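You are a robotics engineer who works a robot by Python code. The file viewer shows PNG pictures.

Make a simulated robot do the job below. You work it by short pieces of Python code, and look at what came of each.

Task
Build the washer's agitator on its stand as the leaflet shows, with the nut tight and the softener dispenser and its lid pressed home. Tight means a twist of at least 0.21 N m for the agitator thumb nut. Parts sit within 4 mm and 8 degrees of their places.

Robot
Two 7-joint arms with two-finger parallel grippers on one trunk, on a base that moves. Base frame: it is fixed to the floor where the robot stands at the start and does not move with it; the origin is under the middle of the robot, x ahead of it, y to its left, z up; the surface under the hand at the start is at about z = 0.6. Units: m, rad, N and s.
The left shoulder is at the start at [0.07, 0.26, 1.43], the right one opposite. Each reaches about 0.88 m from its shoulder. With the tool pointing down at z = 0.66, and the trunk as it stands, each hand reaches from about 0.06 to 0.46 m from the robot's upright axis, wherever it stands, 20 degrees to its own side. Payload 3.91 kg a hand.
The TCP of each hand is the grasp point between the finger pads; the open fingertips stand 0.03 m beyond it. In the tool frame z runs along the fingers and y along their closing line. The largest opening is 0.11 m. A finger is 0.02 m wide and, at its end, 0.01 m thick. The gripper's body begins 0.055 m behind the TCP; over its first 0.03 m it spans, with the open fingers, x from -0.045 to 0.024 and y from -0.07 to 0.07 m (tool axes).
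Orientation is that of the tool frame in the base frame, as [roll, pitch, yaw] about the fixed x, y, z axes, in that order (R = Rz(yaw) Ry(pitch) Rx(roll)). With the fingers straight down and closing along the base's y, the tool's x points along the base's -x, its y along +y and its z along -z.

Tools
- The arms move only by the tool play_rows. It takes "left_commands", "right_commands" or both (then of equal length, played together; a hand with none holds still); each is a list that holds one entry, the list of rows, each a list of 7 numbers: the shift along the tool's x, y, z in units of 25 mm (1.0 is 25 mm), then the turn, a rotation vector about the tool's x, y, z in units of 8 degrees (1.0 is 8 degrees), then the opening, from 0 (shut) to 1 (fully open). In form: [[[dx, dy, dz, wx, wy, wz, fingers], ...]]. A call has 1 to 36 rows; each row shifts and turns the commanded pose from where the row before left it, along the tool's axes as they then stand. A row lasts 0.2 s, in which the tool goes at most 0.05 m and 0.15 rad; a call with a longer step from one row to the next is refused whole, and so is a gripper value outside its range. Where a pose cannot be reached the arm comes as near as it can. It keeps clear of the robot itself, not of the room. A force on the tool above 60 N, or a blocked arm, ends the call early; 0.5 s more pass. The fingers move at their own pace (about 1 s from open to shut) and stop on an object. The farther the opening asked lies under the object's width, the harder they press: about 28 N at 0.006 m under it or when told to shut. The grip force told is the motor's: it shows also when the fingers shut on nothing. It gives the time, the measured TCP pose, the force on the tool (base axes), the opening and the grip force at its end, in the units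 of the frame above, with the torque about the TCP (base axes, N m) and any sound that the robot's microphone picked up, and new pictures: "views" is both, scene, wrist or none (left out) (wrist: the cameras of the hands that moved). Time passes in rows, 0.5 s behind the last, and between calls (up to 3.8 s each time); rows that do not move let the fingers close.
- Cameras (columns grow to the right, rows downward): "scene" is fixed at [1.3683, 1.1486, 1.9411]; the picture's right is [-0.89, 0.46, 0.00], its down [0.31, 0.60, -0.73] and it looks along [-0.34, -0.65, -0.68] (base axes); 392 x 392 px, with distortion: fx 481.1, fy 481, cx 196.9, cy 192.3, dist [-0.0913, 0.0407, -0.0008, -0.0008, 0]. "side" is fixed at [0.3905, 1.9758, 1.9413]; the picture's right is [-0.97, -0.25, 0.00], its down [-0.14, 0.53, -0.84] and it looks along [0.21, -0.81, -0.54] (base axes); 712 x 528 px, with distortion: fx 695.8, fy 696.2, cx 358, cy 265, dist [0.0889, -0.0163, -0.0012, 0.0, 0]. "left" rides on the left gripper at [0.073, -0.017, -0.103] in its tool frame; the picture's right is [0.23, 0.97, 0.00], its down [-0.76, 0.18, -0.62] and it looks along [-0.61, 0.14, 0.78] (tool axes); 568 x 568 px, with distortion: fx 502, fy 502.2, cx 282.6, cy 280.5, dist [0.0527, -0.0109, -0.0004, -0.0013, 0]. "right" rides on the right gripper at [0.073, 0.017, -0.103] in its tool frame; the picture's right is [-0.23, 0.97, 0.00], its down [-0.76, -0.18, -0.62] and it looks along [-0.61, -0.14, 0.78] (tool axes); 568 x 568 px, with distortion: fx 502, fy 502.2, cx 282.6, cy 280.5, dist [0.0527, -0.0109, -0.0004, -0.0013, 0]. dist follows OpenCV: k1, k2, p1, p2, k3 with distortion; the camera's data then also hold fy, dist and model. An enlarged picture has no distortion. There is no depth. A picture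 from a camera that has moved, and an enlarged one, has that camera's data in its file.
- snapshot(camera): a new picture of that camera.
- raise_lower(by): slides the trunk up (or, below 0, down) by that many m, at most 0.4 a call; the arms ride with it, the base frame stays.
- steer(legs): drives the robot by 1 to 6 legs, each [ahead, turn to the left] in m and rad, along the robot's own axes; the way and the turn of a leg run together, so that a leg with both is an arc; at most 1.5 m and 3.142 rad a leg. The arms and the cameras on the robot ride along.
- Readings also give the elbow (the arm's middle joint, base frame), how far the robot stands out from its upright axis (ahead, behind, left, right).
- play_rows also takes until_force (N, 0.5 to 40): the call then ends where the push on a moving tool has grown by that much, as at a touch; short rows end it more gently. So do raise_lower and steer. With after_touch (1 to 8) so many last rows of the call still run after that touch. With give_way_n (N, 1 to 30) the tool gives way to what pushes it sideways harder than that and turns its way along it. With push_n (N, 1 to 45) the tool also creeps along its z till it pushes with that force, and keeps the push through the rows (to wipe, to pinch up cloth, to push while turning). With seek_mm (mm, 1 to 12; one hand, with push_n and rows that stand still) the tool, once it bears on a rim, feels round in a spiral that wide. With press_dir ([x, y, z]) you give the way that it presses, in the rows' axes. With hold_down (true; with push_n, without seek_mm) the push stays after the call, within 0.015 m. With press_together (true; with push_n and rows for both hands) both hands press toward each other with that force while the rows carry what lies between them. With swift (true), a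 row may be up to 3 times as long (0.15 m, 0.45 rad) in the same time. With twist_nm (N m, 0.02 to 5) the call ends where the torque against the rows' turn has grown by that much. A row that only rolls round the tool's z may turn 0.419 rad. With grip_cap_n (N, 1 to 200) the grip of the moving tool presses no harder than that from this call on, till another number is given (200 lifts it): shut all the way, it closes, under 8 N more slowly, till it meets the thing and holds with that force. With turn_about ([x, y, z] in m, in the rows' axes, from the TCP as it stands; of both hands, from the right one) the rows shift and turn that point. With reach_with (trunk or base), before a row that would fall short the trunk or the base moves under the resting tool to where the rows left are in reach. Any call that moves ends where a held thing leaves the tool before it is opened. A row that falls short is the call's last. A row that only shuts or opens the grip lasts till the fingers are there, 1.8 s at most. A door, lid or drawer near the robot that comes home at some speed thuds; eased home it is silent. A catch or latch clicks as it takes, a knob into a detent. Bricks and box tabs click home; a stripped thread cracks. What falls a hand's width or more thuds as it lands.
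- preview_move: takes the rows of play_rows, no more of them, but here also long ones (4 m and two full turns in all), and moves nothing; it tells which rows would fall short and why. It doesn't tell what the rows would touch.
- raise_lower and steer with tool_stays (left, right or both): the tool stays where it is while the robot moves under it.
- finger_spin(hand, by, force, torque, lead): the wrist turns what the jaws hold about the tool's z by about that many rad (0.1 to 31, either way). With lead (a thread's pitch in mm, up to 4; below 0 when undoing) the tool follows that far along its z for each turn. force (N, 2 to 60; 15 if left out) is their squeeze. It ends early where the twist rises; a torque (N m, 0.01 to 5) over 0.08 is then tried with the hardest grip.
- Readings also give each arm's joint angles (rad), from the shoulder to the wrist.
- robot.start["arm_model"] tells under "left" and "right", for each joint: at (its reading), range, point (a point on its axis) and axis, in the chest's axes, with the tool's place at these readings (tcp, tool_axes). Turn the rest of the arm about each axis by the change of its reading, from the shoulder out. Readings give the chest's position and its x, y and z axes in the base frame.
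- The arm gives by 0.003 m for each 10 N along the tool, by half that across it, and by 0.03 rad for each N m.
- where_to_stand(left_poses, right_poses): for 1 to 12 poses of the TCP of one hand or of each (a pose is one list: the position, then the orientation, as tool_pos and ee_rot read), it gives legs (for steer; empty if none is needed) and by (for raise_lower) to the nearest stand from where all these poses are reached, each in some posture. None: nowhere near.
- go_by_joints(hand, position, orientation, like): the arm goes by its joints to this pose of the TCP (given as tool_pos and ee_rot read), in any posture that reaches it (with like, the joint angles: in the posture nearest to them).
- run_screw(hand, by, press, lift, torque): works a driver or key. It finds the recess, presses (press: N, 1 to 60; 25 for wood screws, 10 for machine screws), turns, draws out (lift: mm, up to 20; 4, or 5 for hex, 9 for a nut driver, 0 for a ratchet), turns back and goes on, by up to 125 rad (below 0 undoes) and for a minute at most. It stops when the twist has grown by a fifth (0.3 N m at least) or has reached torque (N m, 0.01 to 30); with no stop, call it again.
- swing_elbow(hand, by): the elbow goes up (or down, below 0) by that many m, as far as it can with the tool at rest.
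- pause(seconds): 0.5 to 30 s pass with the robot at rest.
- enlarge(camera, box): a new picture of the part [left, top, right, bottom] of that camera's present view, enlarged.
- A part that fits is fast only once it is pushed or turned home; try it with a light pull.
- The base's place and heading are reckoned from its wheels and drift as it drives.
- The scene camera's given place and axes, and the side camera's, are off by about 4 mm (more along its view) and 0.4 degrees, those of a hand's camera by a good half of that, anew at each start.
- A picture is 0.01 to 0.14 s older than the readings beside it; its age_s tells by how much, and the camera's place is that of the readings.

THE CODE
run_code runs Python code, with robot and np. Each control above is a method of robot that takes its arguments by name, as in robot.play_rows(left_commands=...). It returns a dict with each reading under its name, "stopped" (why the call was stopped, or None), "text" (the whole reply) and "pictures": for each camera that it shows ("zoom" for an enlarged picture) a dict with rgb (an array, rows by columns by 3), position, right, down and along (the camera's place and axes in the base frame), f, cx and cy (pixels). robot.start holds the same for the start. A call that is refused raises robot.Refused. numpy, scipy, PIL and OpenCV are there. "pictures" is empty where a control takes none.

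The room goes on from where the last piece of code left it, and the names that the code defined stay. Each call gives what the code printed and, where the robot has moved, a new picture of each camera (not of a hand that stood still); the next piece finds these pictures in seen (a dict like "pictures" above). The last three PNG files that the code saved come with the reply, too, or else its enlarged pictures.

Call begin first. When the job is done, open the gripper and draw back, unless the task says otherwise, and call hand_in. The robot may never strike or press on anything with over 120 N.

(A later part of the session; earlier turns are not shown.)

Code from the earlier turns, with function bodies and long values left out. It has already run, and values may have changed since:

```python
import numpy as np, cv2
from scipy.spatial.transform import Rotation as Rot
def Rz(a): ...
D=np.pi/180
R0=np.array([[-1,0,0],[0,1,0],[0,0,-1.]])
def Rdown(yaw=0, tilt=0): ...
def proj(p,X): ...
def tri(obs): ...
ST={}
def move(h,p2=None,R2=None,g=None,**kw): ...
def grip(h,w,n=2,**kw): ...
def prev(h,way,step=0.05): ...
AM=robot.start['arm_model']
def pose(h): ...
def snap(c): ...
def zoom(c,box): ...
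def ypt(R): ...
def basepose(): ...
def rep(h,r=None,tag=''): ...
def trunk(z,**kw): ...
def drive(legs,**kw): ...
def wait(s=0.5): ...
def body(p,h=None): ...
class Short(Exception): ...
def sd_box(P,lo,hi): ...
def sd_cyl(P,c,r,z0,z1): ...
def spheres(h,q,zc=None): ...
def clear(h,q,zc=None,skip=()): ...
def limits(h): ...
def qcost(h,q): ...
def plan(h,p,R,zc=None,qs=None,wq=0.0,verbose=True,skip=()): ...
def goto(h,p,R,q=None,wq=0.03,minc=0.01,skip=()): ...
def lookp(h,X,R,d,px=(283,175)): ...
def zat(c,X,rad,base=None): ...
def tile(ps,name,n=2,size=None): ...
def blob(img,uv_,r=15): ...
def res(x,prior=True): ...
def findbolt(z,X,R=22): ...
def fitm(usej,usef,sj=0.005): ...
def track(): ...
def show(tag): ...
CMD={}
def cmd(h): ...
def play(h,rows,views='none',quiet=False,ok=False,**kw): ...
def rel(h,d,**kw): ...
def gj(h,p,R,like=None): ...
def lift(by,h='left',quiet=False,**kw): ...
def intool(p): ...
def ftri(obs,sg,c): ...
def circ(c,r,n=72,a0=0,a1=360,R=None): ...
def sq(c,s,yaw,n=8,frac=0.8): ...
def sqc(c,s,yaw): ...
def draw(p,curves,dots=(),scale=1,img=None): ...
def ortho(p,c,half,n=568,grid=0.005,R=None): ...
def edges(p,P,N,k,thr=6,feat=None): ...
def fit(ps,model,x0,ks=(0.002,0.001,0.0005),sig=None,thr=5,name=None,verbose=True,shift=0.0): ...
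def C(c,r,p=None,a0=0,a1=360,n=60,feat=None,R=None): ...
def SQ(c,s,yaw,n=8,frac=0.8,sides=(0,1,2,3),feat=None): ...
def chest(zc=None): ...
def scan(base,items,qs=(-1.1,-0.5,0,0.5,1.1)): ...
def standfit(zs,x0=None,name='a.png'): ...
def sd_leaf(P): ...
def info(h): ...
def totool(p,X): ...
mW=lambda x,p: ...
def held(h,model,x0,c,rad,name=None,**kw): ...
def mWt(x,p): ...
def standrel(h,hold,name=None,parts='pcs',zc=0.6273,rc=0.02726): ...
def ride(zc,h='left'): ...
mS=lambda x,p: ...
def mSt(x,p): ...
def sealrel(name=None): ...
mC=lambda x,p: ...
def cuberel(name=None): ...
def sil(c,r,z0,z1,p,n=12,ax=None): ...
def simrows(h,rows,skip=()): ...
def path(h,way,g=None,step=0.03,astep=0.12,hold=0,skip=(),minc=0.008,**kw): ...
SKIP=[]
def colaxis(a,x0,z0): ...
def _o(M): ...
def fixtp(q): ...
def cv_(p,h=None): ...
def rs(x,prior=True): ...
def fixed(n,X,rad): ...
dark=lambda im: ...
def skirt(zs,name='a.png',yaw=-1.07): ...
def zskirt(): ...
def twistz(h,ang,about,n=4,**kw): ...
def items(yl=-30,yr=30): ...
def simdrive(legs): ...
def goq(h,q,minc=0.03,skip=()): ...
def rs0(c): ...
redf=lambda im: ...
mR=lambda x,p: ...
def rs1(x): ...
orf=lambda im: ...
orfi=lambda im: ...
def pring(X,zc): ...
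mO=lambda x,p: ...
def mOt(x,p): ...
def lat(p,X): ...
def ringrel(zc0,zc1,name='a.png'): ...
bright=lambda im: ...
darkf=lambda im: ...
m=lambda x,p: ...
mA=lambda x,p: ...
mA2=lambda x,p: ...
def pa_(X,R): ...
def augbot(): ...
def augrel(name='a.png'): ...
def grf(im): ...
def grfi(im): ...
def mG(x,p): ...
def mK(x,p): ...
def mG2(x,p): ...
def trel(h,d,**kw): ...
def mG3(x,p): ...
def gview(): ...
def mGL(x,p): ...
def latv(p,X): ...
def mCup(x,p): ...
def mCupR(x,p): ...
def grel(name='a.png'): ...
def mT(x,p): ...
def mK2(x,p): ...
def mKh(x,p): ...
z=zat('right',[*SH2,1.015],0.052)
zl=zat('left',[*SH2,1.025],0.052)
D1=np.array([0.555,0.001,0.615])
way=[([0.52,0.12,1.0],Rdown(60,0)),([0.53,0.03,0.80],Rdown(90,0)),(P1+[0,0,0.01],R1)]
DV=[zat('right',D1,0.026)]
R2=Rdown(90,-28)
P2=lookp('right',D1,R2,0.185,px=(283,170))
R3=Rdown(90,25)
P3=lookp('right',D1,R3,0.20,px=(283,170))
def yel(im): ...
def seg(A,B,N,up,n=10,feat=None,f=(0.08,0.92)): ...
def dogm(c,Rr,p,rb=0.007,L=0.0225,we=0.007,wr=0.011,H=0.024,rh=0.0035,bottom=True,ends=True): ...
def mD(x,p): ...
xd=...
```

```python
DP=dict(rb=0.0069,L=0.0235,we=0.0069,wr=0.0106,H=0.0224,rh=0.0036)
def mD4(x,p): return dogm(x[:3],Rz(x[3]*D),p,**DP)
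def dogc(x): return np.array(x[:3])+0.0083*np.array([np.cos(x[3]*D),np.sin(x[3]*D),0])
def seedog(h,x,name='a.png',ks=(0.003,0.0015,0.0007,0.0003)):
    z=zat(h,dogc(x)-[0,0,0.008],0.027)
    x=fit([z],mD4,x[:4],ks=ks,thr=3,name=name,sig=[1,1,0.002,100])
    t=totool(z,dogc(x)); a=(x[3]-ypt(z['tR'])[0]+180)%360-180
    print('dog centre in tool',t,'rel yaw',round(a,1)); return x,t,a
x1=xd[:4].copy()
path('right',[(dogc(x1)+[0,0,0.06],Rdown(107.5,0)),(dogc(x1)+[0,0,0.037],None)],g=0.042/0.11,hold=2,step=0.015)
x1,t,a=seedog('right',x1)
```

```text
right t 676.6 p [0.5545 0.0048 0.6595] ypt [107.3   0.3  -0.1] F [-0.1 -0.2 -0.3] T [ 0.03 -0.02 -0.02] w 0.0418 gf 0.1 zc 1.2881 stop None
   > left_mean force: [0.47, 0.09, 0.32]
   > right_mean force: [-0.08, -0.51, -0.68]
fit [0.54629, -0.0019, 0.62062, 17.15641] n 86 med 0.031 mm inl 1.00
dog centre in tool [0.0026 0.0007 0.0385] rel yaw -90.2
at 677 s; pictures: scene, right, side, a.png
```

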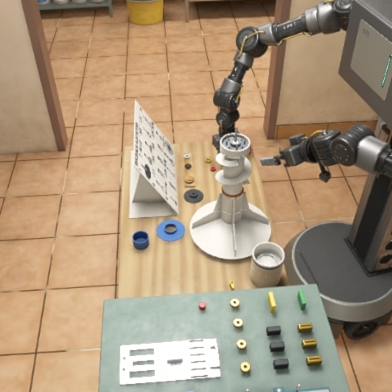

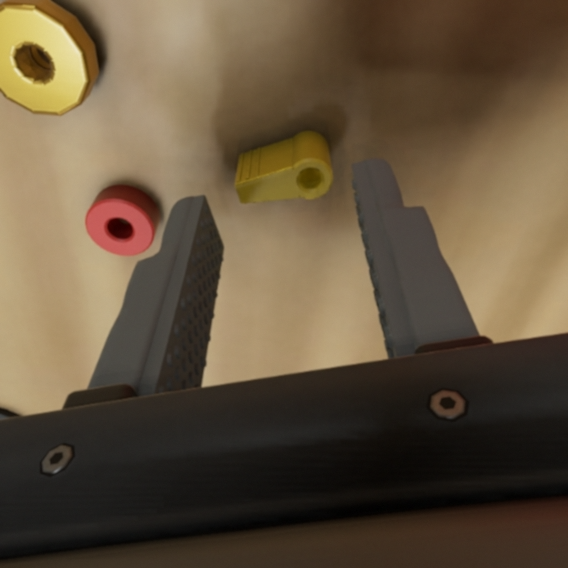

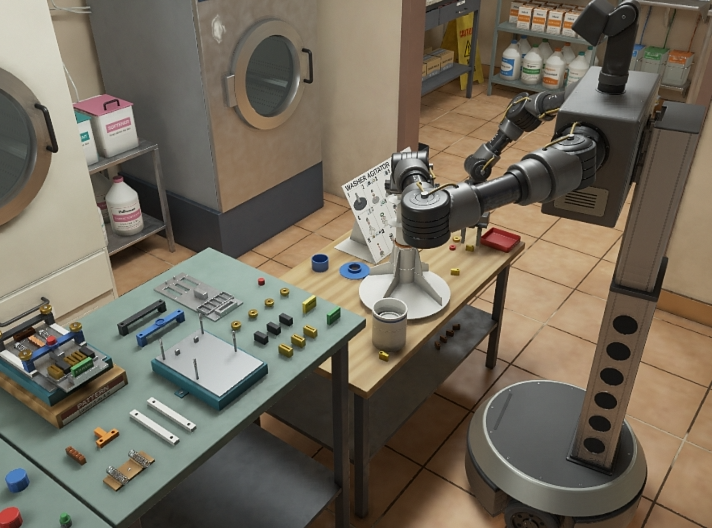

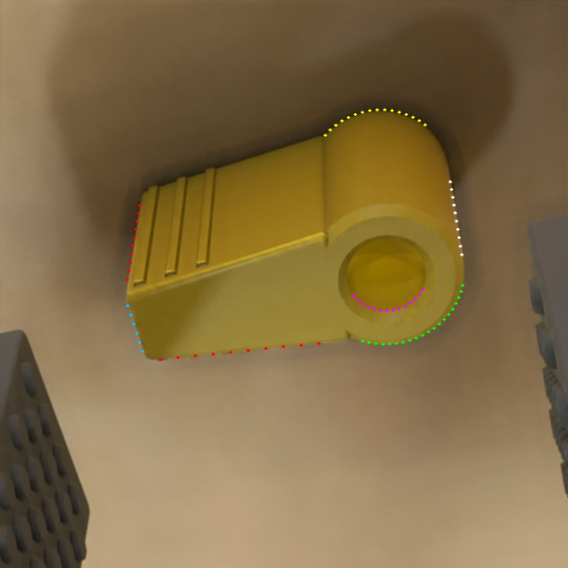

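```python
trel('right',[0.002,0.0005,0.0165],step=0.004,hold=2,until_force=5)
x1,t,a=seedog('right',x1)
assert abs(t[0])<0.002 and abs(t[1])<0.002 and abs(t[2]-0.022)<0.002
grip('right',0.033,2,quiet=True); grip('right',0.024,4)
rel('right',[0,0,0.025],step=0.008,hold=2)
def dogR(p,x): return p['tR']@R0@Rot.from_rotvec([x[4],x[5],0]).as_matrix()@Rz(x[3]*D)
def mDh(x,p): return dogm(p['tp']+p['tR']@np.array(x[:3]),dogR(p,x),p,ends=False,**DP)
def helddog(h,x0,name='b.png',z=None):
    p,R=pose(h)
    if z is None: z=zat(h,p+R@[0,0,0.03],0.025)
    return fit([z],mDh,x0,ks=(0.0015,0.0007,0.0003),thr=3,name=name,sig=[1,0.002,0.001,100,0.02,0.05])
h1=helddog('right',[t[0],0.0083,t[2],-90,0,0])
```

```text
right t 678.2 p [0.554 0.002 0.643] ypt [107.3   0.4  -0.1] F [-0.5  0.7 -0.7] T [ 0.02 -0.01  0.02] w 0.0418 gf 0.0 zc 1.288 stop None
   > left_mean force: [0.25, -0.25, -0.34]
   > right_mean force: [-0.05, 0.09, -0.02]
fit [0.54749, -7e-05, 0.62166, 17.02717] n 86 med 0.024 mm inl 1.00
dog centre in tool [-0.0006 -0.0004  0.022 ] rel yaw -90.2
 right t 680.4 p [0.5561 0.0013 0.6436] ypt [107.5   0.2  -0. ] F [0.3 0.6 1. ] T [0.02 0.01 0.03] w 0.0295 gf 27.7 zc 1.288 stop None
   > left_mean force: [0.02, 0.08, 0.03]
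   > right_mean force: [0.0, 0.11, 0.24]
 right t 681.7 p [0.5539 0.0008 0.6689] ypt [107.5   0.2  -0. ] F [-0.3 -0.9  0.5] T [ 0.02 -0.   -0.03] w 0.0295 gf 27.7 zc 1.288 stop None
   > left_mean force: [0.15, 0.11, -0.22]
   > right_mean force: [-0.3, -0.42, -0.21]
fit [-0.00139, 0.00809, 0.0223, -90.58099, 0.0008, 0.00144] n 66 med 0.034 mm inl 0.86
at 682 s; pictures: scene, right, side, a.png, b.png
```

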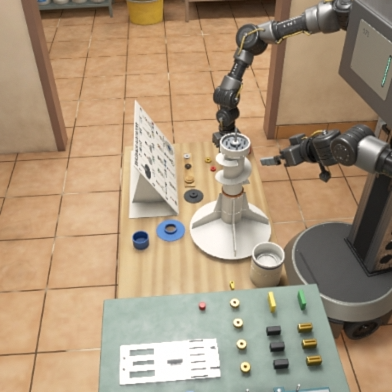

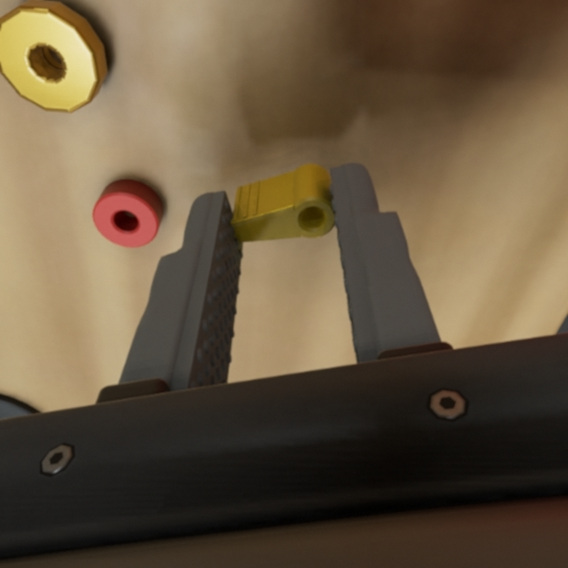

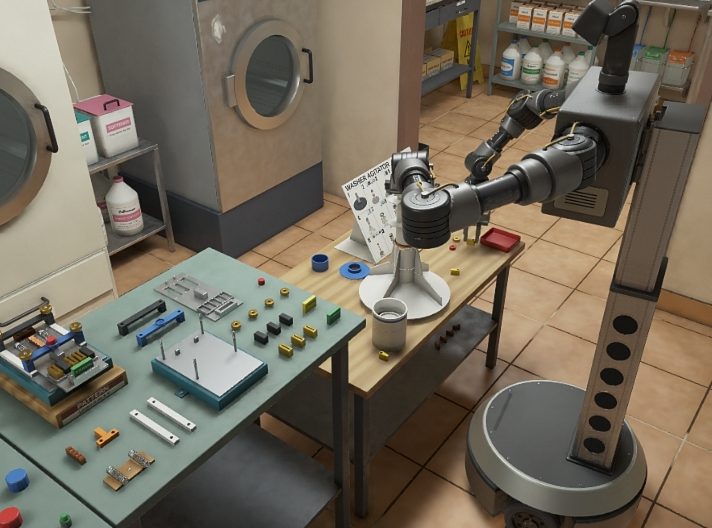

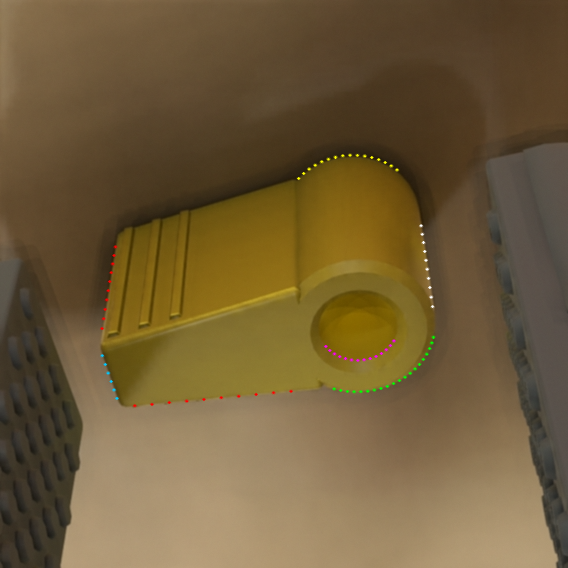

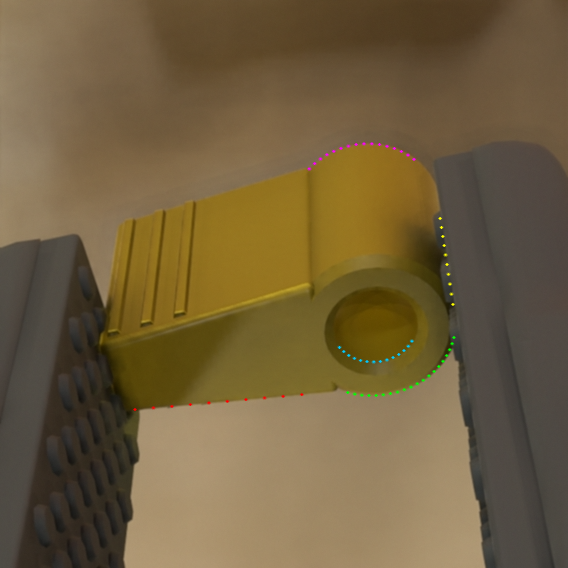

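```python
AX=np.array([0.5870,0.3862]); KY=-0.7
def pinpos(th,c=None,ky=None):
    c=AX if c is None else c; a=(th+(KY if ky is None else ky))*D
    return np.array([c[0]+0.0287*np.cos(a),c[1]+0.0287*np.sin(a),1.0225])
def dogpose(th,hx,up,beta=4):
    yaw=th+KY+90-beta-hx[3]; R=Rdown(yaw,0)
    return pinpos(th)+[0,0,up]-R@[hx[0],hx[1],hx[2]+0.022],R,yaw
P,R,yw=dogpose(270,h1,0.008); print(P,yw)
path('right',[([0.53,0.05,0.80],Rdown(95,0)),([0.52,0.15,1.0],R),([0.56,0.26,1.10],None)],step=0.03,hold=1); info('right')
CMD.pop('right',None); SKIP[:]=['agi','agis','agi3']
path('right',[(P+[0,0,0.02],R),(P,R,None,0.005)],step=0.02,hold=2); info('right')
z=zat('right',pinpos(270)+[0,0.008,0.005],0.04); zl=zat('left',pinpos(270)+[0,0,0.005],0.035); tile([z,zl],'a.png')
```

```text
[0.5946 0.3555 1.0748] 445.8809933541569
Traceback (most recent call last):
  File "code151", line 9, in <module>
    path('right',[([0.53,0.05,0.80],Rdown(95,0)),([0.52,0.15,1.0],R),([0.56,0.26,1.10],None)],step=0.03,hold=1); info('right')
    ~~~~^^^^^^^^^^^^^^^^^^^^^^^^^^^^^^^^^^^^^^^^^^^^^^^^^^^^^^^^^^^^^^^^^^^^^^^^^^^^^^^^^^^^^^^^^^^^^^^^^^^^^^^
IndexError: only integers, slices (`:`), ellipsis (`...`), numpy.newaxis (`None`) and integer or boolean arrays are valid indices
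at 682 s; pictures: none, as the robot has not moved
```

```python
AX={h:[np.array(a)/np.linalg.norm(a) for a in AM[h]['axis']] for h in AM}
AXC=np.array([0.5870,0.3862])
def pinpos(th,c=None,ky=None):
    c=AXC if c is None else c; a=(th+(KY if ky is None else ky))*D
    return np.array([c[0]+0.0287*np.cos(a),c[1]+0.0287*np.sin(a),1.0225])
P,R,yw=dogpose(270,h1,0.008); print(P,yw)
path('right',[([0.53,0.05,0.80],Rdown(95,0)),([0.52,0.15,1.0],R),([0.56,0.26,1.10],None)],step=0.03,hold=1); info('right')
CMD.pop('right',None); SKIP[:]=['agi','agis','agi3']
path('right',[(P+[0,0,0.02],R),(P,R,None,0.005)],step=0.02,hold=2); info('right')
z=zat('right',pinpos(270)+[0,0.008,0.005],0.04); zl=zat('left',pinpos(270)+[0,0,0.005],0.035); tile([z,zl],'a.png')
```

```text
[0.5946 0.3555 1.0748] 445.8809933541569
 right t 686.2 p [0.56   0.2587 1.1042] ypt [86.   0.3  0.2] F [-0.6 -0.1  0.5] T [0.   0.02 0.  ] w 0.0295 gf 27.5 zc 1.2871 stop None
   q [2.012, 0.288, -1.972, 1.815, -1.203, 0.349, 1.754] (0.124, 'agis', 12)
 right t 688.8 p [0.5939 0.3543 1.0733] ypt [85.9  0.2 -0.1] F [ 0.7  0.6 -0.2] T [-0.01 -0.02 -0.02] w 0.0295 gf 27.0 zc 1.2849 stop None
   > left_mean force: [0.16, -0.29, 0.04]
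   > right_mean force: [-0.1, -0.09, -0.32]
   q [1.923, 0.01, -2.019, 1.421, -1.176, 0.41, 1.662] (0.055, 'agis', 12)
at 689 s; pictures: scene, right, side, a.png
```

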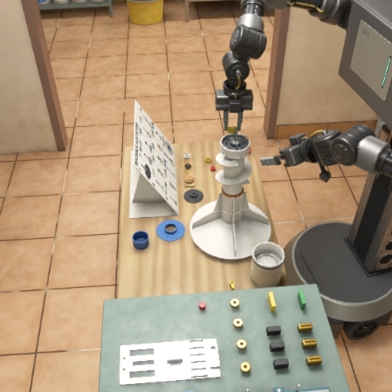

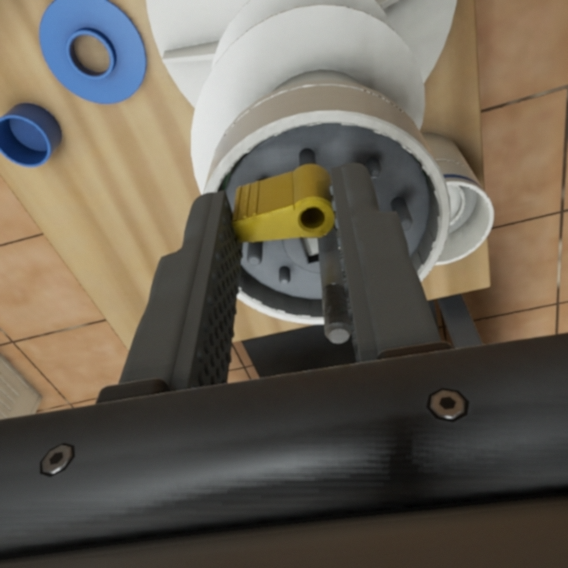

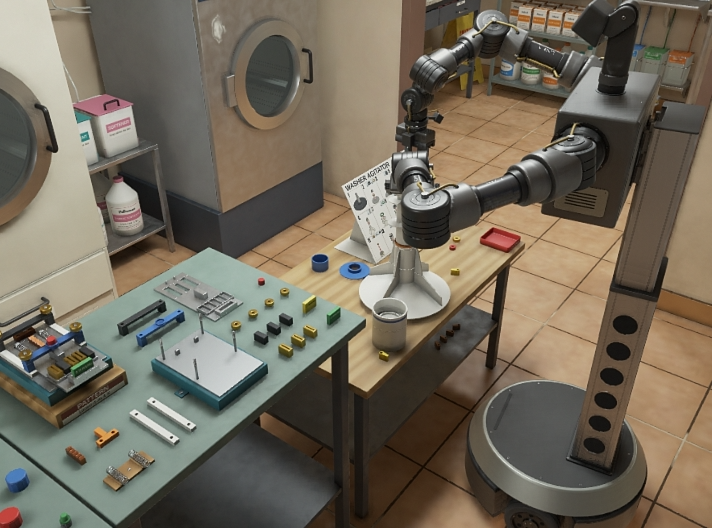

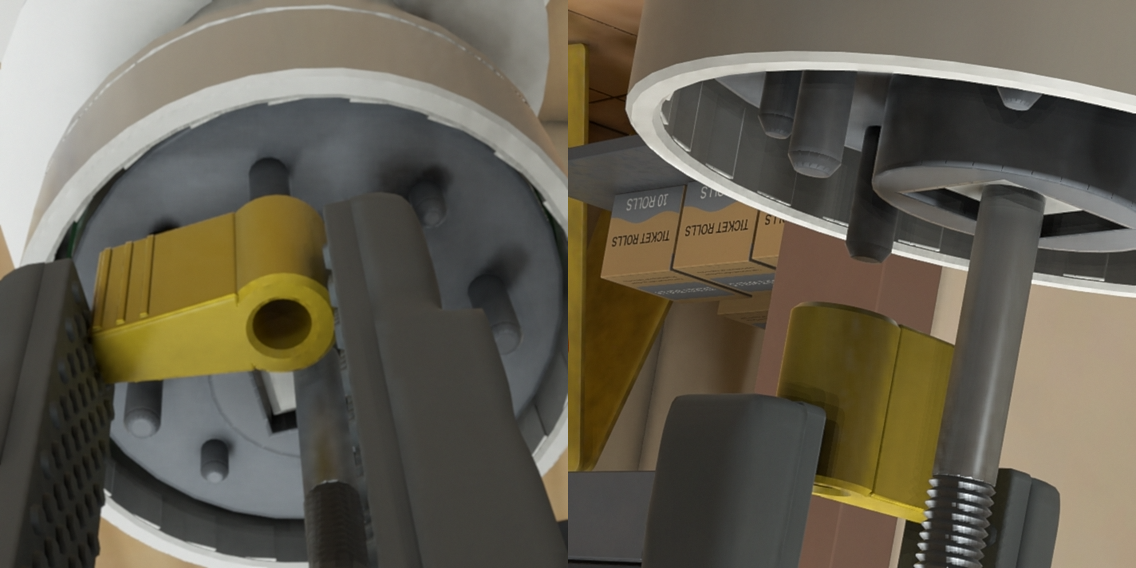

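```python
def sil1(c,r,z0,z1,p,side,feat=None,n=10):
    c=np.array([c[0],c[1],0.]); d=p['position']-c; d[2]=0; L=np.linalg.norm(d); a=np.arctan2(d[1],d[0])+side*np.arccos(r/L)
    e=np.array([np.cos(a),np.sin(a),0]); return seg(c+e*r+[0,0,z0],c+e*r+[0,0,z1],e,None,n=n,feat=feat,f=(0,1))
def latfit(p,c,mk,ks=(0.0025,0.001,0.0004),thr=2.5,dz=0.002):
    """fit sideways shift (and height) of a model mk(c)"""
    a=latv(p,c); c=np.array(c,float)
    x=fit([p],lambda x,q:mk(c+a*x[0]+[0,0,x[1]]),[0,0],ks=ks,thr=thr,sig=[1,dz],verbose=False)
    return c+a*x[0]+[0,0,x[1]],fit.ims[0]
def dogrel(h,th,hx,z,zl,name='a.png',sides=(1,),zr=(-0.015,-0.0115),zo=(-0.008,-0.002)):
    pn=pinpos(th)
    pr,i1=latfit(z,pn,lambda c:[sil1(c,0.003,c[2]+zr[0],c[2]+zr[1],z,s,feat=bright) for s in(1,-1)],dz=1e-5)
    db=z['tp']+z['tR']@[hx[0],hx[1],hx[2]+0.022]
    pl,i2=latfit(zl,pn+OFF[zl['hand']],lambda c:[sil1(c,0.003,c[2]+zo[0],c[2]+zo[1],zl,s) for s in(1,-1)]+[C(c,0.002,zl,120,240,n=6)])
    dl,i3=latfit(zl,db+(pl-pn),lambda c:[sil1(c,0.0069,c[2]+0.0015,c[2]+0.011,zl,s,feat=yel) for s in sides]+[C(c+[0,0,0.0005],0.0069,zl,-50,50,n=12,feat=yel)])
    a,b=latv(z,pn),latv(zl,pn)
    d=np.linalg.solve(np.array([a[:2],b[:2]]),[a@(pr-db),b@(pl-dl)])
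    tile([i1,draw(z,[circ(db,0.0069,24),circ(db+[0,0,0.022],0.0069,24)]),i2,i3],name)
    print('lat',round(a@(pr-db),4),round(b@(pl-dl),4),'-> move',d,'gap',round(dl[2]-pl[2],4),'own gap',round(db[2]-pn[2],4)); return d,dl[2]-pl[2]
OFF={'left':np.array([0.002,-0.001,0]),'right':np.array([0,0,0.])}
for s in (1,-1): print(s,proj(zl,sil1(pinpos(270),0.0069,1.03,1.04,zl,s)[0][0]))
d,gap=dogrel('right',270,h1,z,zl,sides=(-1,))
```

```text
1 [223.9375 291.2194]
-1 [334.1794 312.856 ]
lat -0.0 0.001 -> move [0.0003 0.0014] gap 0.0071 own gap 0.0079
at 689 s; pictures: a.png
```

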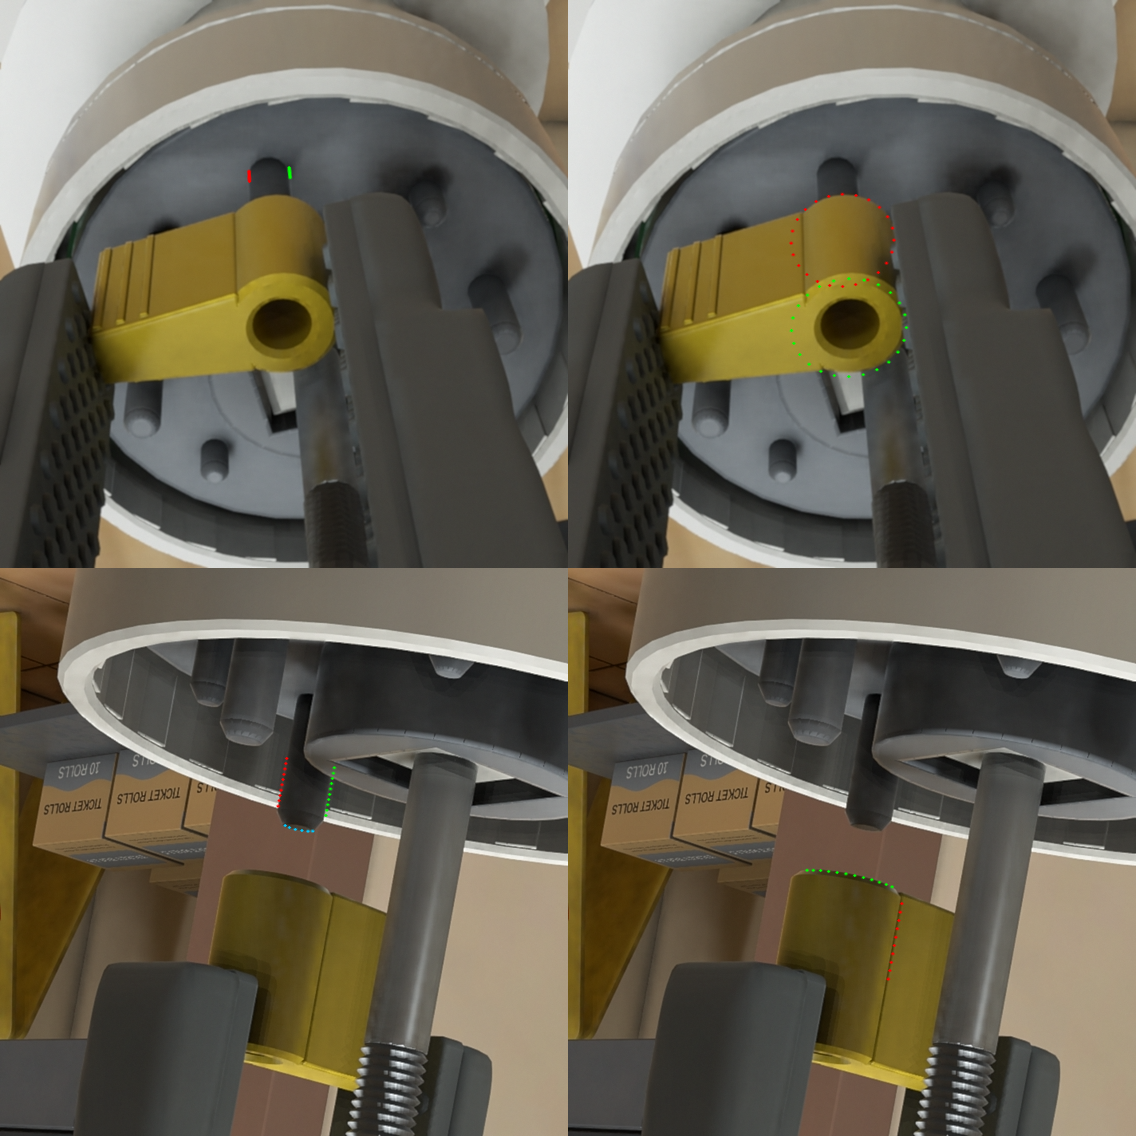

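```python
d,gap=dogrel('right',270,h1,z,zl,sides=(1,))
rel('right',[d[0]*0.8,d[1]*0.8,-0.005],step=0.003,hold=2,until_force=4)
def dogview(h,th):
    o='left' if h=='right' else 'right'; pn=pinpos(th)
    return zat(h,pn+[0,0,0.003],0.03),zat(o,pn+[0,0,0.004],0.028)
z,zl=dogview('right',270)
d,gap=dogrel('right',270,h1,z,zl,sides=(1,),zr=(-0.0155,-0.013))
```

```text
lat -0.0 0.0011 -> move [0.0003 0.0015] gap 0.0071 own gap 0.0079
 right t 689.8 p [0.5942 0.3559 1.0688] ypt [85.9  0.2 -0.1] F [-0.9  0.7  0.2] T [ 0.01 -0.01 -0.01] w 0.0295 gf 27.8 zc 1.2849 stop None
   > left_mean force: [0.02, 0.04, 0.34]
   > right_mean force: [-0.13, 0.04, -0.39]
lat -0.0002 0.0001 -> move [ 0.0002 -0.0001] gap 0.0016 own gap 0.0008
at 690 s; pictures: scene, right, side, a.png
```

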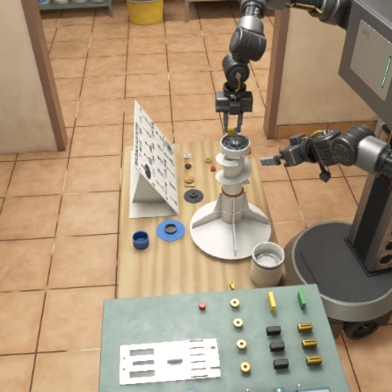

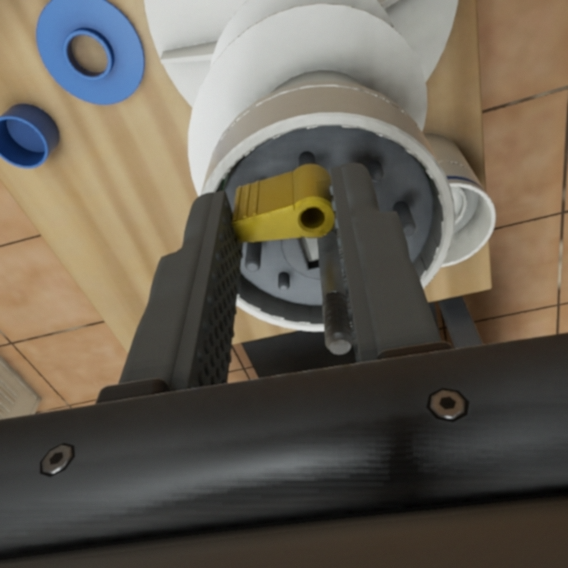

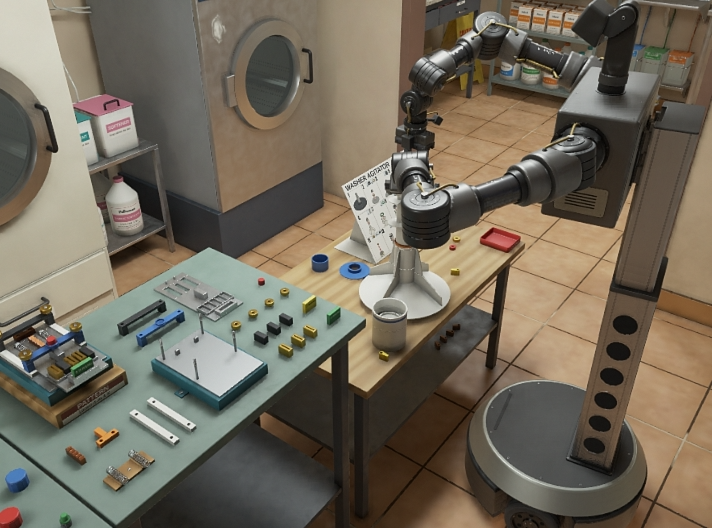

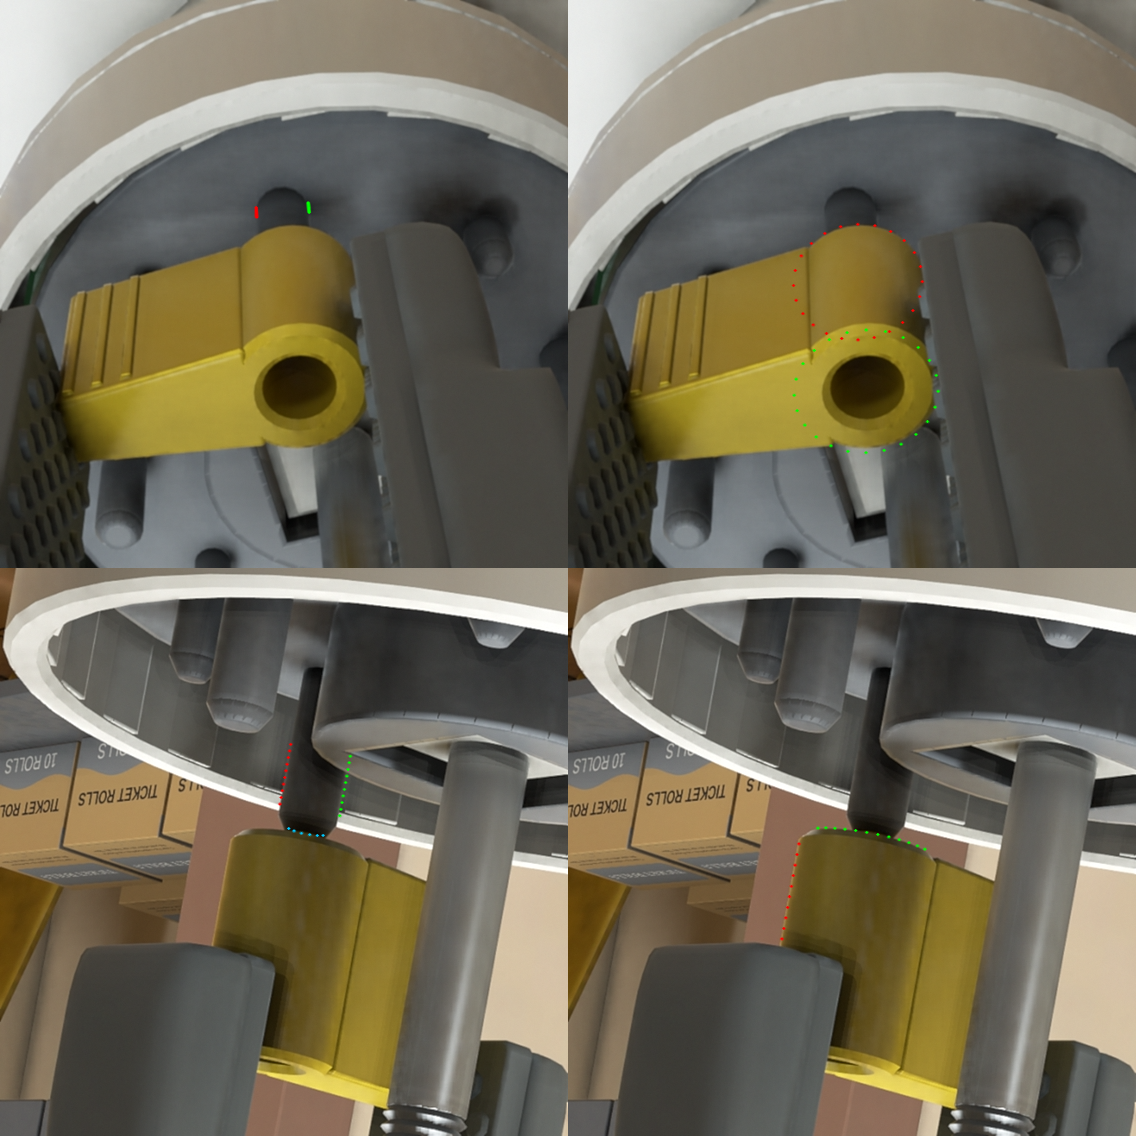

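```python
z0=pose('right')[0][2]
r=rel('right',[0,0,-0.020],step=0.002,hold=2,until_force=4)
print('went',z0-pose('right')[0][2])
z,zl=dogview('right',270); tile([z,zl],'a.png')
```

```text
right t 692.6 p [0.5943 0.3576 1.0504] ypt [85.9  0.2 -0.1] F [-0.1  0.2  0.6] T [ 0.01  0.05 -0.01] w 0.0295 gf 27.1 zc 1.2848 stop stopped in row 11 (right hand): the force on the tool changed by as much as was asked; the commanded pose now lies on the row's line, as far along as the tool got
   > stopped in row 11 (right hand): the force on the tool changed by as much as was asked; the commanded pose now lies on the row's line, as far along as the tool got
went 0.018399999999999972
at 693 s; pictures: scene, right, side, a.png
```

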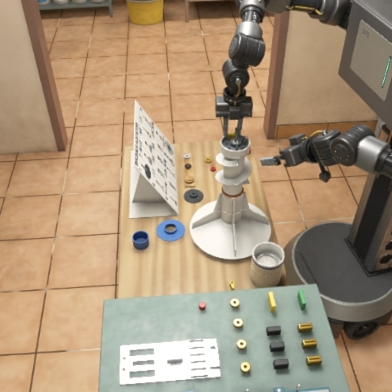

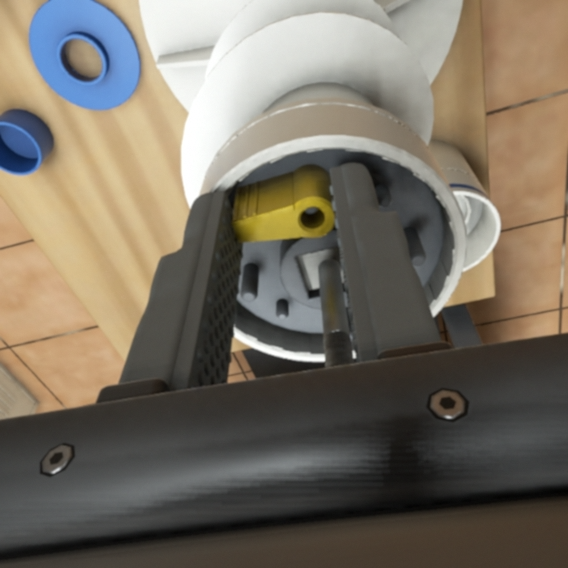

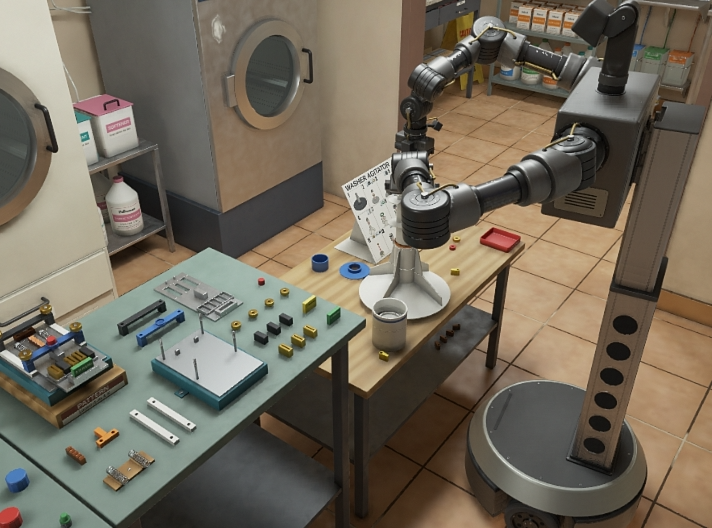

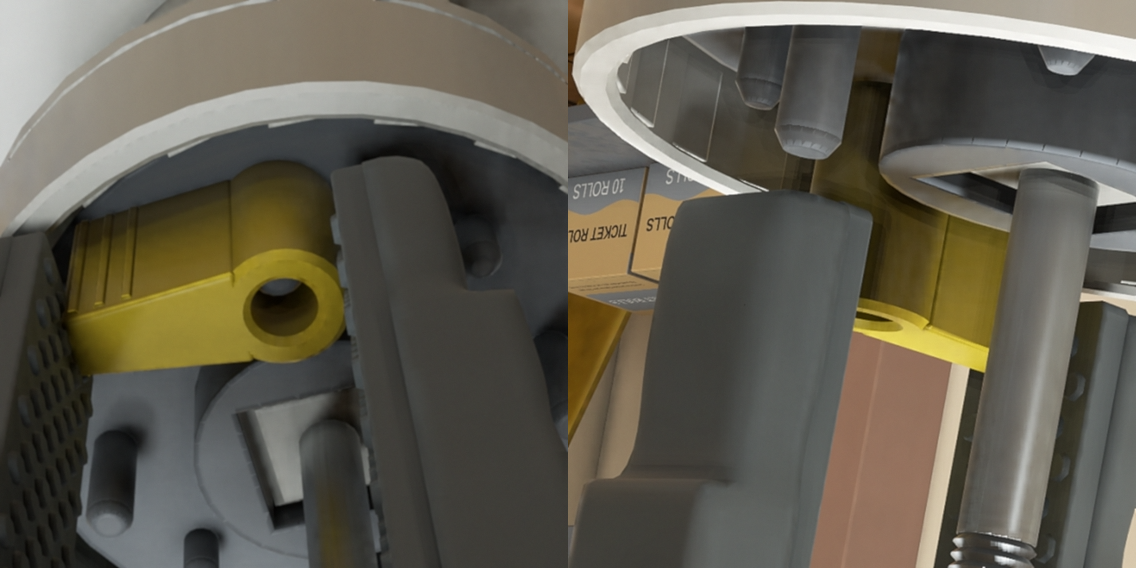

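```python
grip('right',0.036,3)
rel('right',[0,0,0.022],step=0.006,hold=2)
z=zat('right',[*AXC,1.02],0.05)
xa=fit([z],mD4,[*pinpos(270)[:2],1.029,-4.7],ks=(0.002,0.001,0.0004),thr=3,sig=[1,1,0.002,100]); ia=fit.ims[0]
rel('right',[0,-0.01,0.03],step=0.015,quiet=True)
path('right',[([0.55,0.25,1.11],Rdown(90,0))],step=0.03,quiet=True)
SKIP[:]=[]
x2=np.array([0.51,0.165,0.6215,0])
way=[([0.50,0.15,1.0],None),([0.50,0.14,0.80],None),([0.515,0.16,0.70],None)]
path('right',way,step=0.03,g=0.042/0.11,hold=2); info('right')
z=zat('right',x2[:3],0.04); tile([ia,z,ortho(z,x2[:3],0.04)],'a.png')
```

```text
right t 693.8 p [0.5943 0.3579 1.0502] ypt [85.9  0.2 -0.1] F [-0.2 -0.2  0.7] T [ 0.03 -0.01  0.  ] w 0.0368 gf 0.0 zc 1.2849 stop None
   > left_mean force: [0.09, -0.15, 0.1]
   > right_mean force: [-0.02, 0.12, 0.37]
 right t 695.1 p [0.5949 0.3571 1.0743] ypt [85.9  0.2 -0.1] F [ 0.  -0.1 -0.1] T [-0.01 -0.    0.02] w 0.0368 gf 0.1 zc 1.2849 stop None
   > left_mean force: [0.14, 0.27, -0.2]
   > right_mean force: [-0.17, 0.01, 0.19]
fit [0.5875, 0.36015, 1.02872, -4.47684] n 86 med 0.065 mm inl 0.92
 right t 702.4 p [0.5155 0.1574 0.7007] ypt [89.8 -0.2  0. ] F [-0.8  0.  -0.2] T [-0.01  0.02 -0.03] w 0.0424 gf 0.0 zc 1.2893 stop None
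   > left_mean force: [-0.08, -0.15, -0.06]
   > right_mean force: [0.2, -0.08, -0.11]
   q [1.168, 0.382, -2.162, 1.426, -0.789, -0.272, 1.227] (0.1, 'agi2', 10)
at 702 s; pictures: scene, right, side, a.png
```

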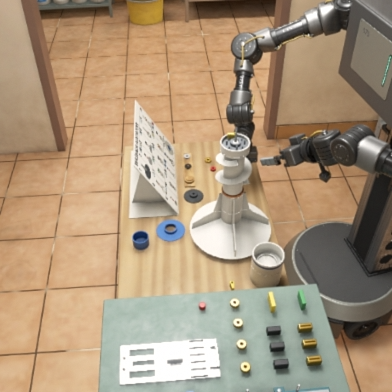

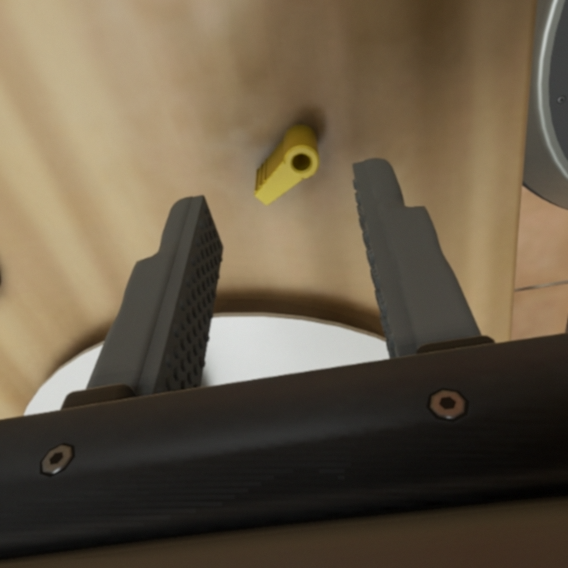

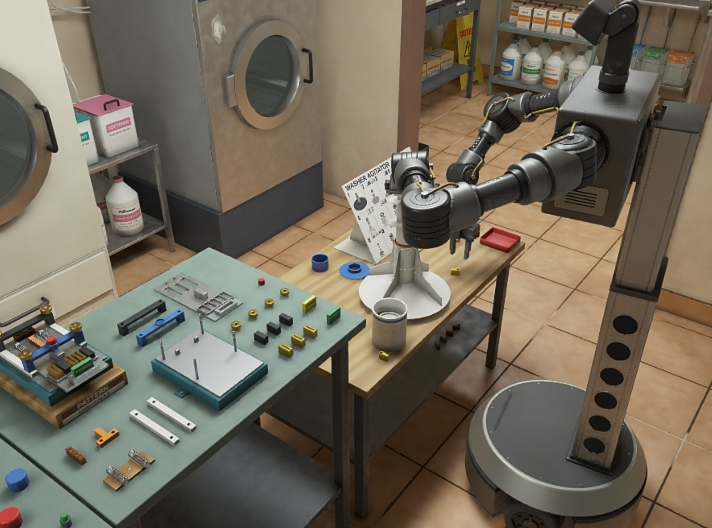

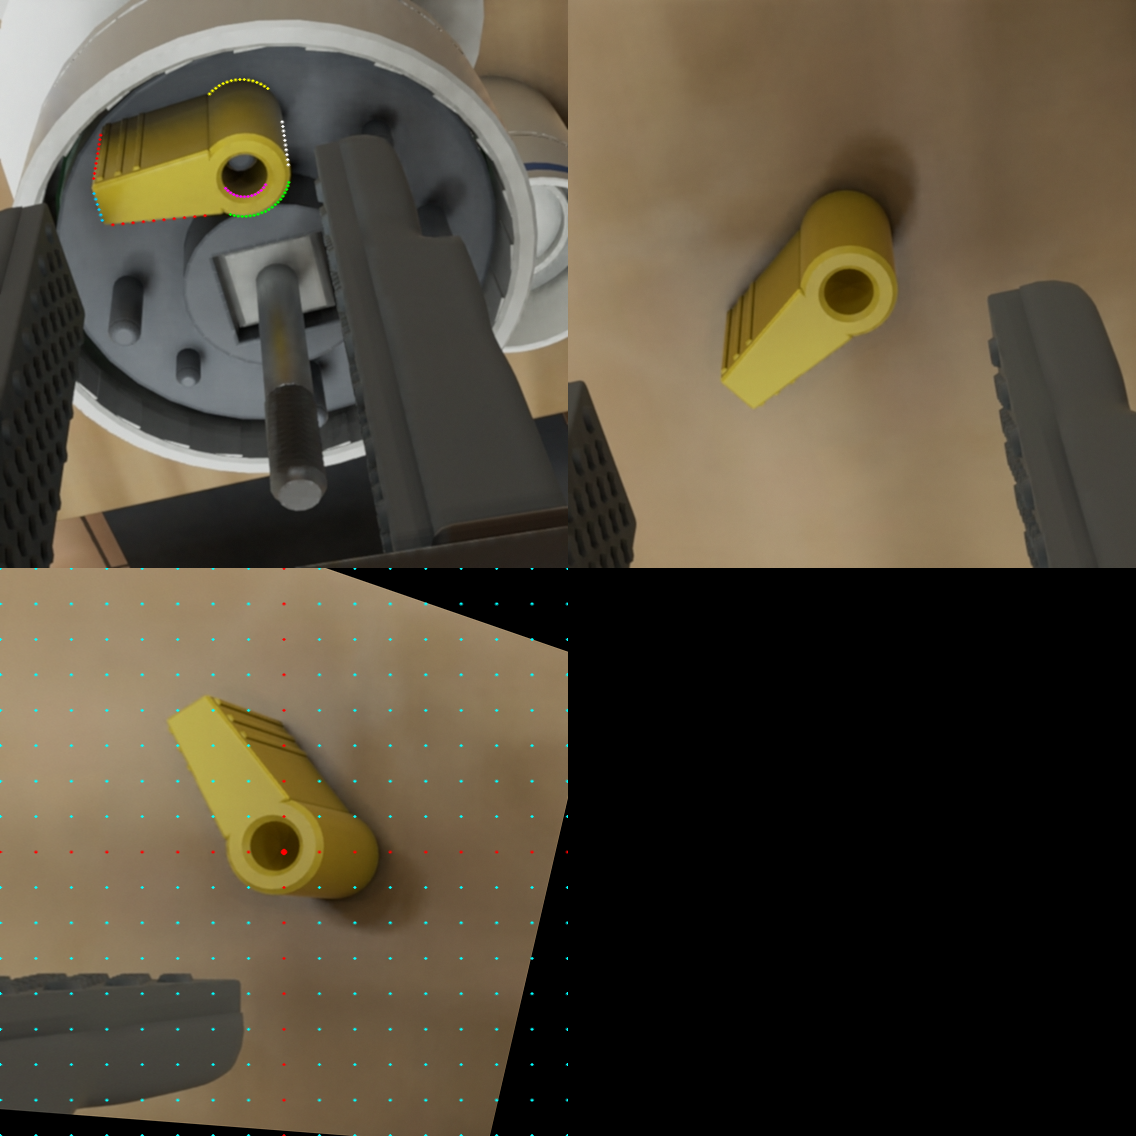

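```python
def pickdog(h,x,sgn=1):
    """sgn=1: tail along the tool's -y"""
    R=Rdown(x[3]+90*sgn,0); CMD.pop(h,None)
    path(h,[(dogc(x)+[0,0,0.06],R),(dogc(x)+[0,0,0.038],None)],g=0.042/0.11,hold=2,step=0.015,quiet=True)
    x,t,a=seedog(h,x)
    assert np.hypot(t[0],t[1])<0.006 and abs(a+90*sgn)<4
    p,Rr=cmd(h); Rr2=Rz((a+90*sgn)*D)@Rr
    move(h,p+Rr@[0.8*t[0],0.8*t[1],t[2]-0.022],Rr2,step=0.004,hold=2,until_force=5,quiet=True)
    x,t,a=seedog(h,x)
    assert abs(t[0])<0.0025 and abs(t[1])<0.002 and abs(t[2]-0.022)<0.0022
    grip(h,0.033,2,quiet=True); grip(h,0.024,4)
    assert ST[h+'_grip_width']>0.028
    rel(h,[0,0,0.025],step=0.008,hold=2,quiet=True)
    return helddog(h,[t[0],0.0083*sgn,t[2],-90*sgn,0,0])
x2,t,a=seedog('right',np.array([0.511,0.1665,0.6215,32.7]))
h2=pickdog('right',x2)
```

```text
fit [0.51096, 0.16742, 0.61994, 32.40843] n 86 med 0.023 mm inl 1.00
dog centre in tool [-0.0147 -0.0024  0.0785] rel yaw -57.4
fit [0.51086, 0.16854, 0.62092, 32.1224] n 86 med 0.049 mm inl 1.00
dog centre in tool [0.0006 0.0004 0.036 ] rel yaw -90.4
fit [0.51091, 0.16775, 0.62153, 32.43674] n 86 med 0.046 mm inl 1.00
dog centre in tool [0.0002 0.0006 0.0227] rel yaw -89.7
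 right t 707.9 p [0.5187 0.1734 0.6431] ypt [122.2  -0.2  -0.1] F [ 0.1 -0.2  0.3] T [-0.01 -0.    0.01] w 0.0296 gf 27.3 zc 1.284 stop None
   > left_mean force: [0.08, -0.15, 0.01]
   > right_mean force: [0.03, -0.01, 0.43]
fit [8e-05, 0.00793, 0.02297, -89.20226, 0.00939, -0.00099] n 69 med 0.055 mm inl 0.90
at 709 s; pictures: scene, right, side, a.png, b.png
```

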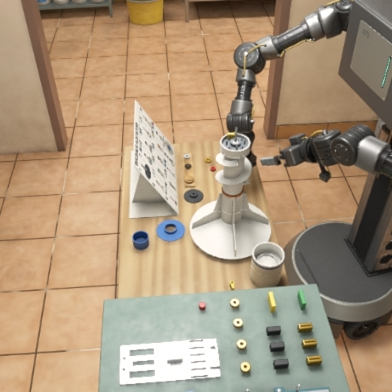

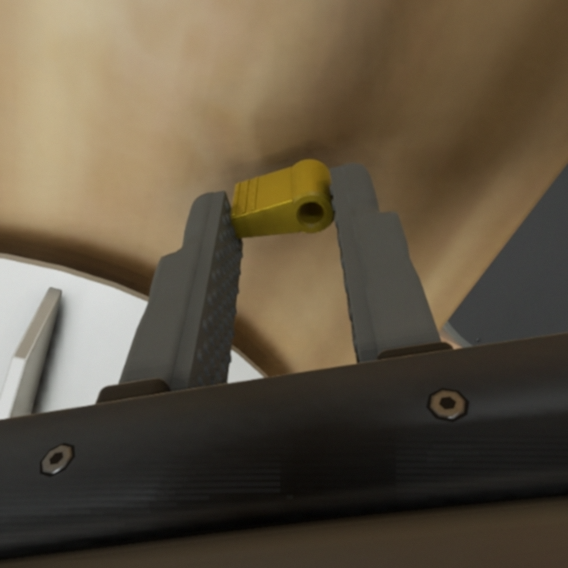

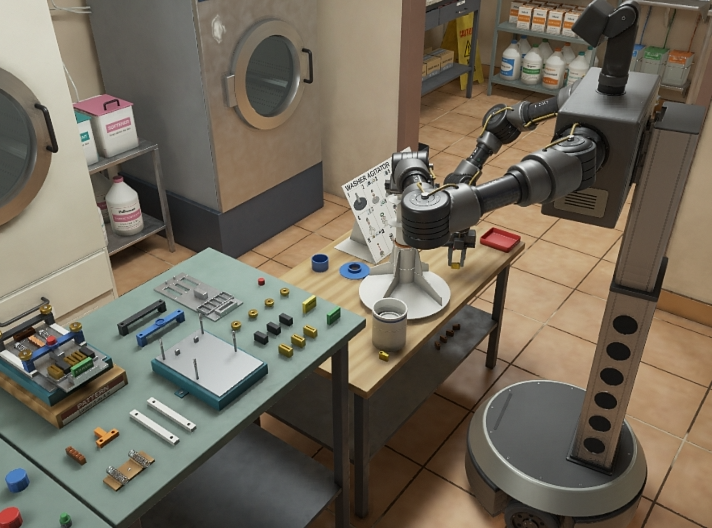

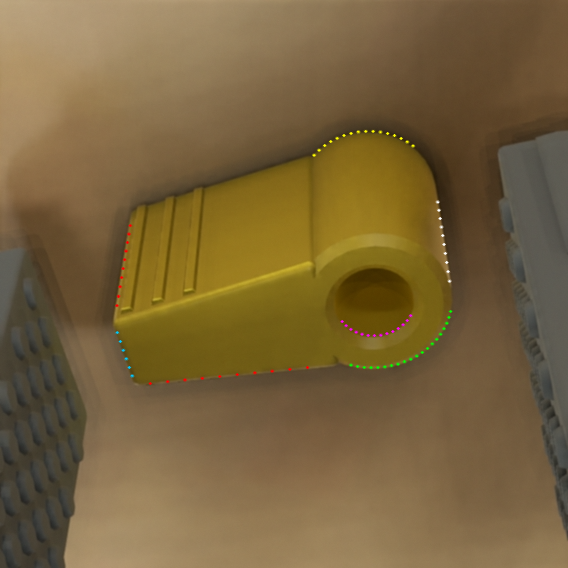

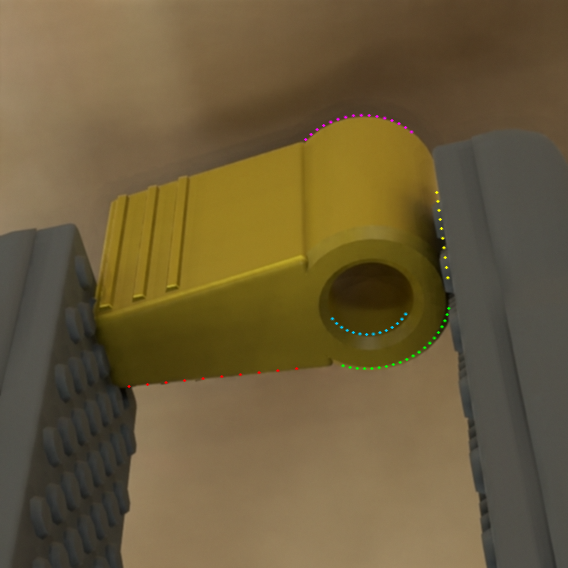

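```python
P,R,yw=dogpose(0,h2,0.008,beta=5); print(P,yw)
way=[([0.51,0.14,0.80],None),([0.52,0.15,1.0],Rdown(150,0)),([0.57,0.26,1.125],R),([P[0],P[1],1.128],None),(P,None)]
prev('right',way)
path('right',way[:3],step=0.03,hold=1); info('right')
CMD.pop('right',None); SKIP[:]=['agi','agis','agi3']
path('right',[([P[0],P[1],1.128],R),(P,R,None,0.008)],step=0.02,hold=2); info('right')
z,zl=dogview('right',0); tile([z,zl],'b.png')
for s in (1,-1): print(s,proj(zl,sil1(pinpos(0),0.0069,1.03,1.04,zl,s)[0][0]))
```

```text
[0.6165 0.3937 1.0755] 173.50226216394583
every row is in reach
 right t 713.7 p [0.5688 0.2599 1.1259] ypt [173.4   0.1  -0.2] F [ 0.4 -0.8 -0.1] T [ 0.01 -0.02  0.05] w 0.0296 gf 27.5 zc 1.2858 stop None
   q [2.068, 0.274, -1.998, 1.773, -1.19, 0.412, 0.197] (0.125, 'agis', 11)
 right t 717.1 p [0.6159 0.3942 1.0756] ypt [173.6  -0.2  -0. ] F [ 0.4 -0.4 -0.4] T [-0.02  0.04  0.02] w 0.0296 gf 27.5 zc 1.2862 stop None
   > left_mean force: [0.18, 0.18, -0.33]
   > right_mean force: [0.17, -0.13, -0.39]
   q [1.925, -0.134, -2.114, 1.185, -1.14, 0.538, 0.061] (0.058, 'agis', 12)
1 [211.9242 307.4775]
-1 [350.1269 331.2856]
at 717 s; pictures: scene, right, side, b.png
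```

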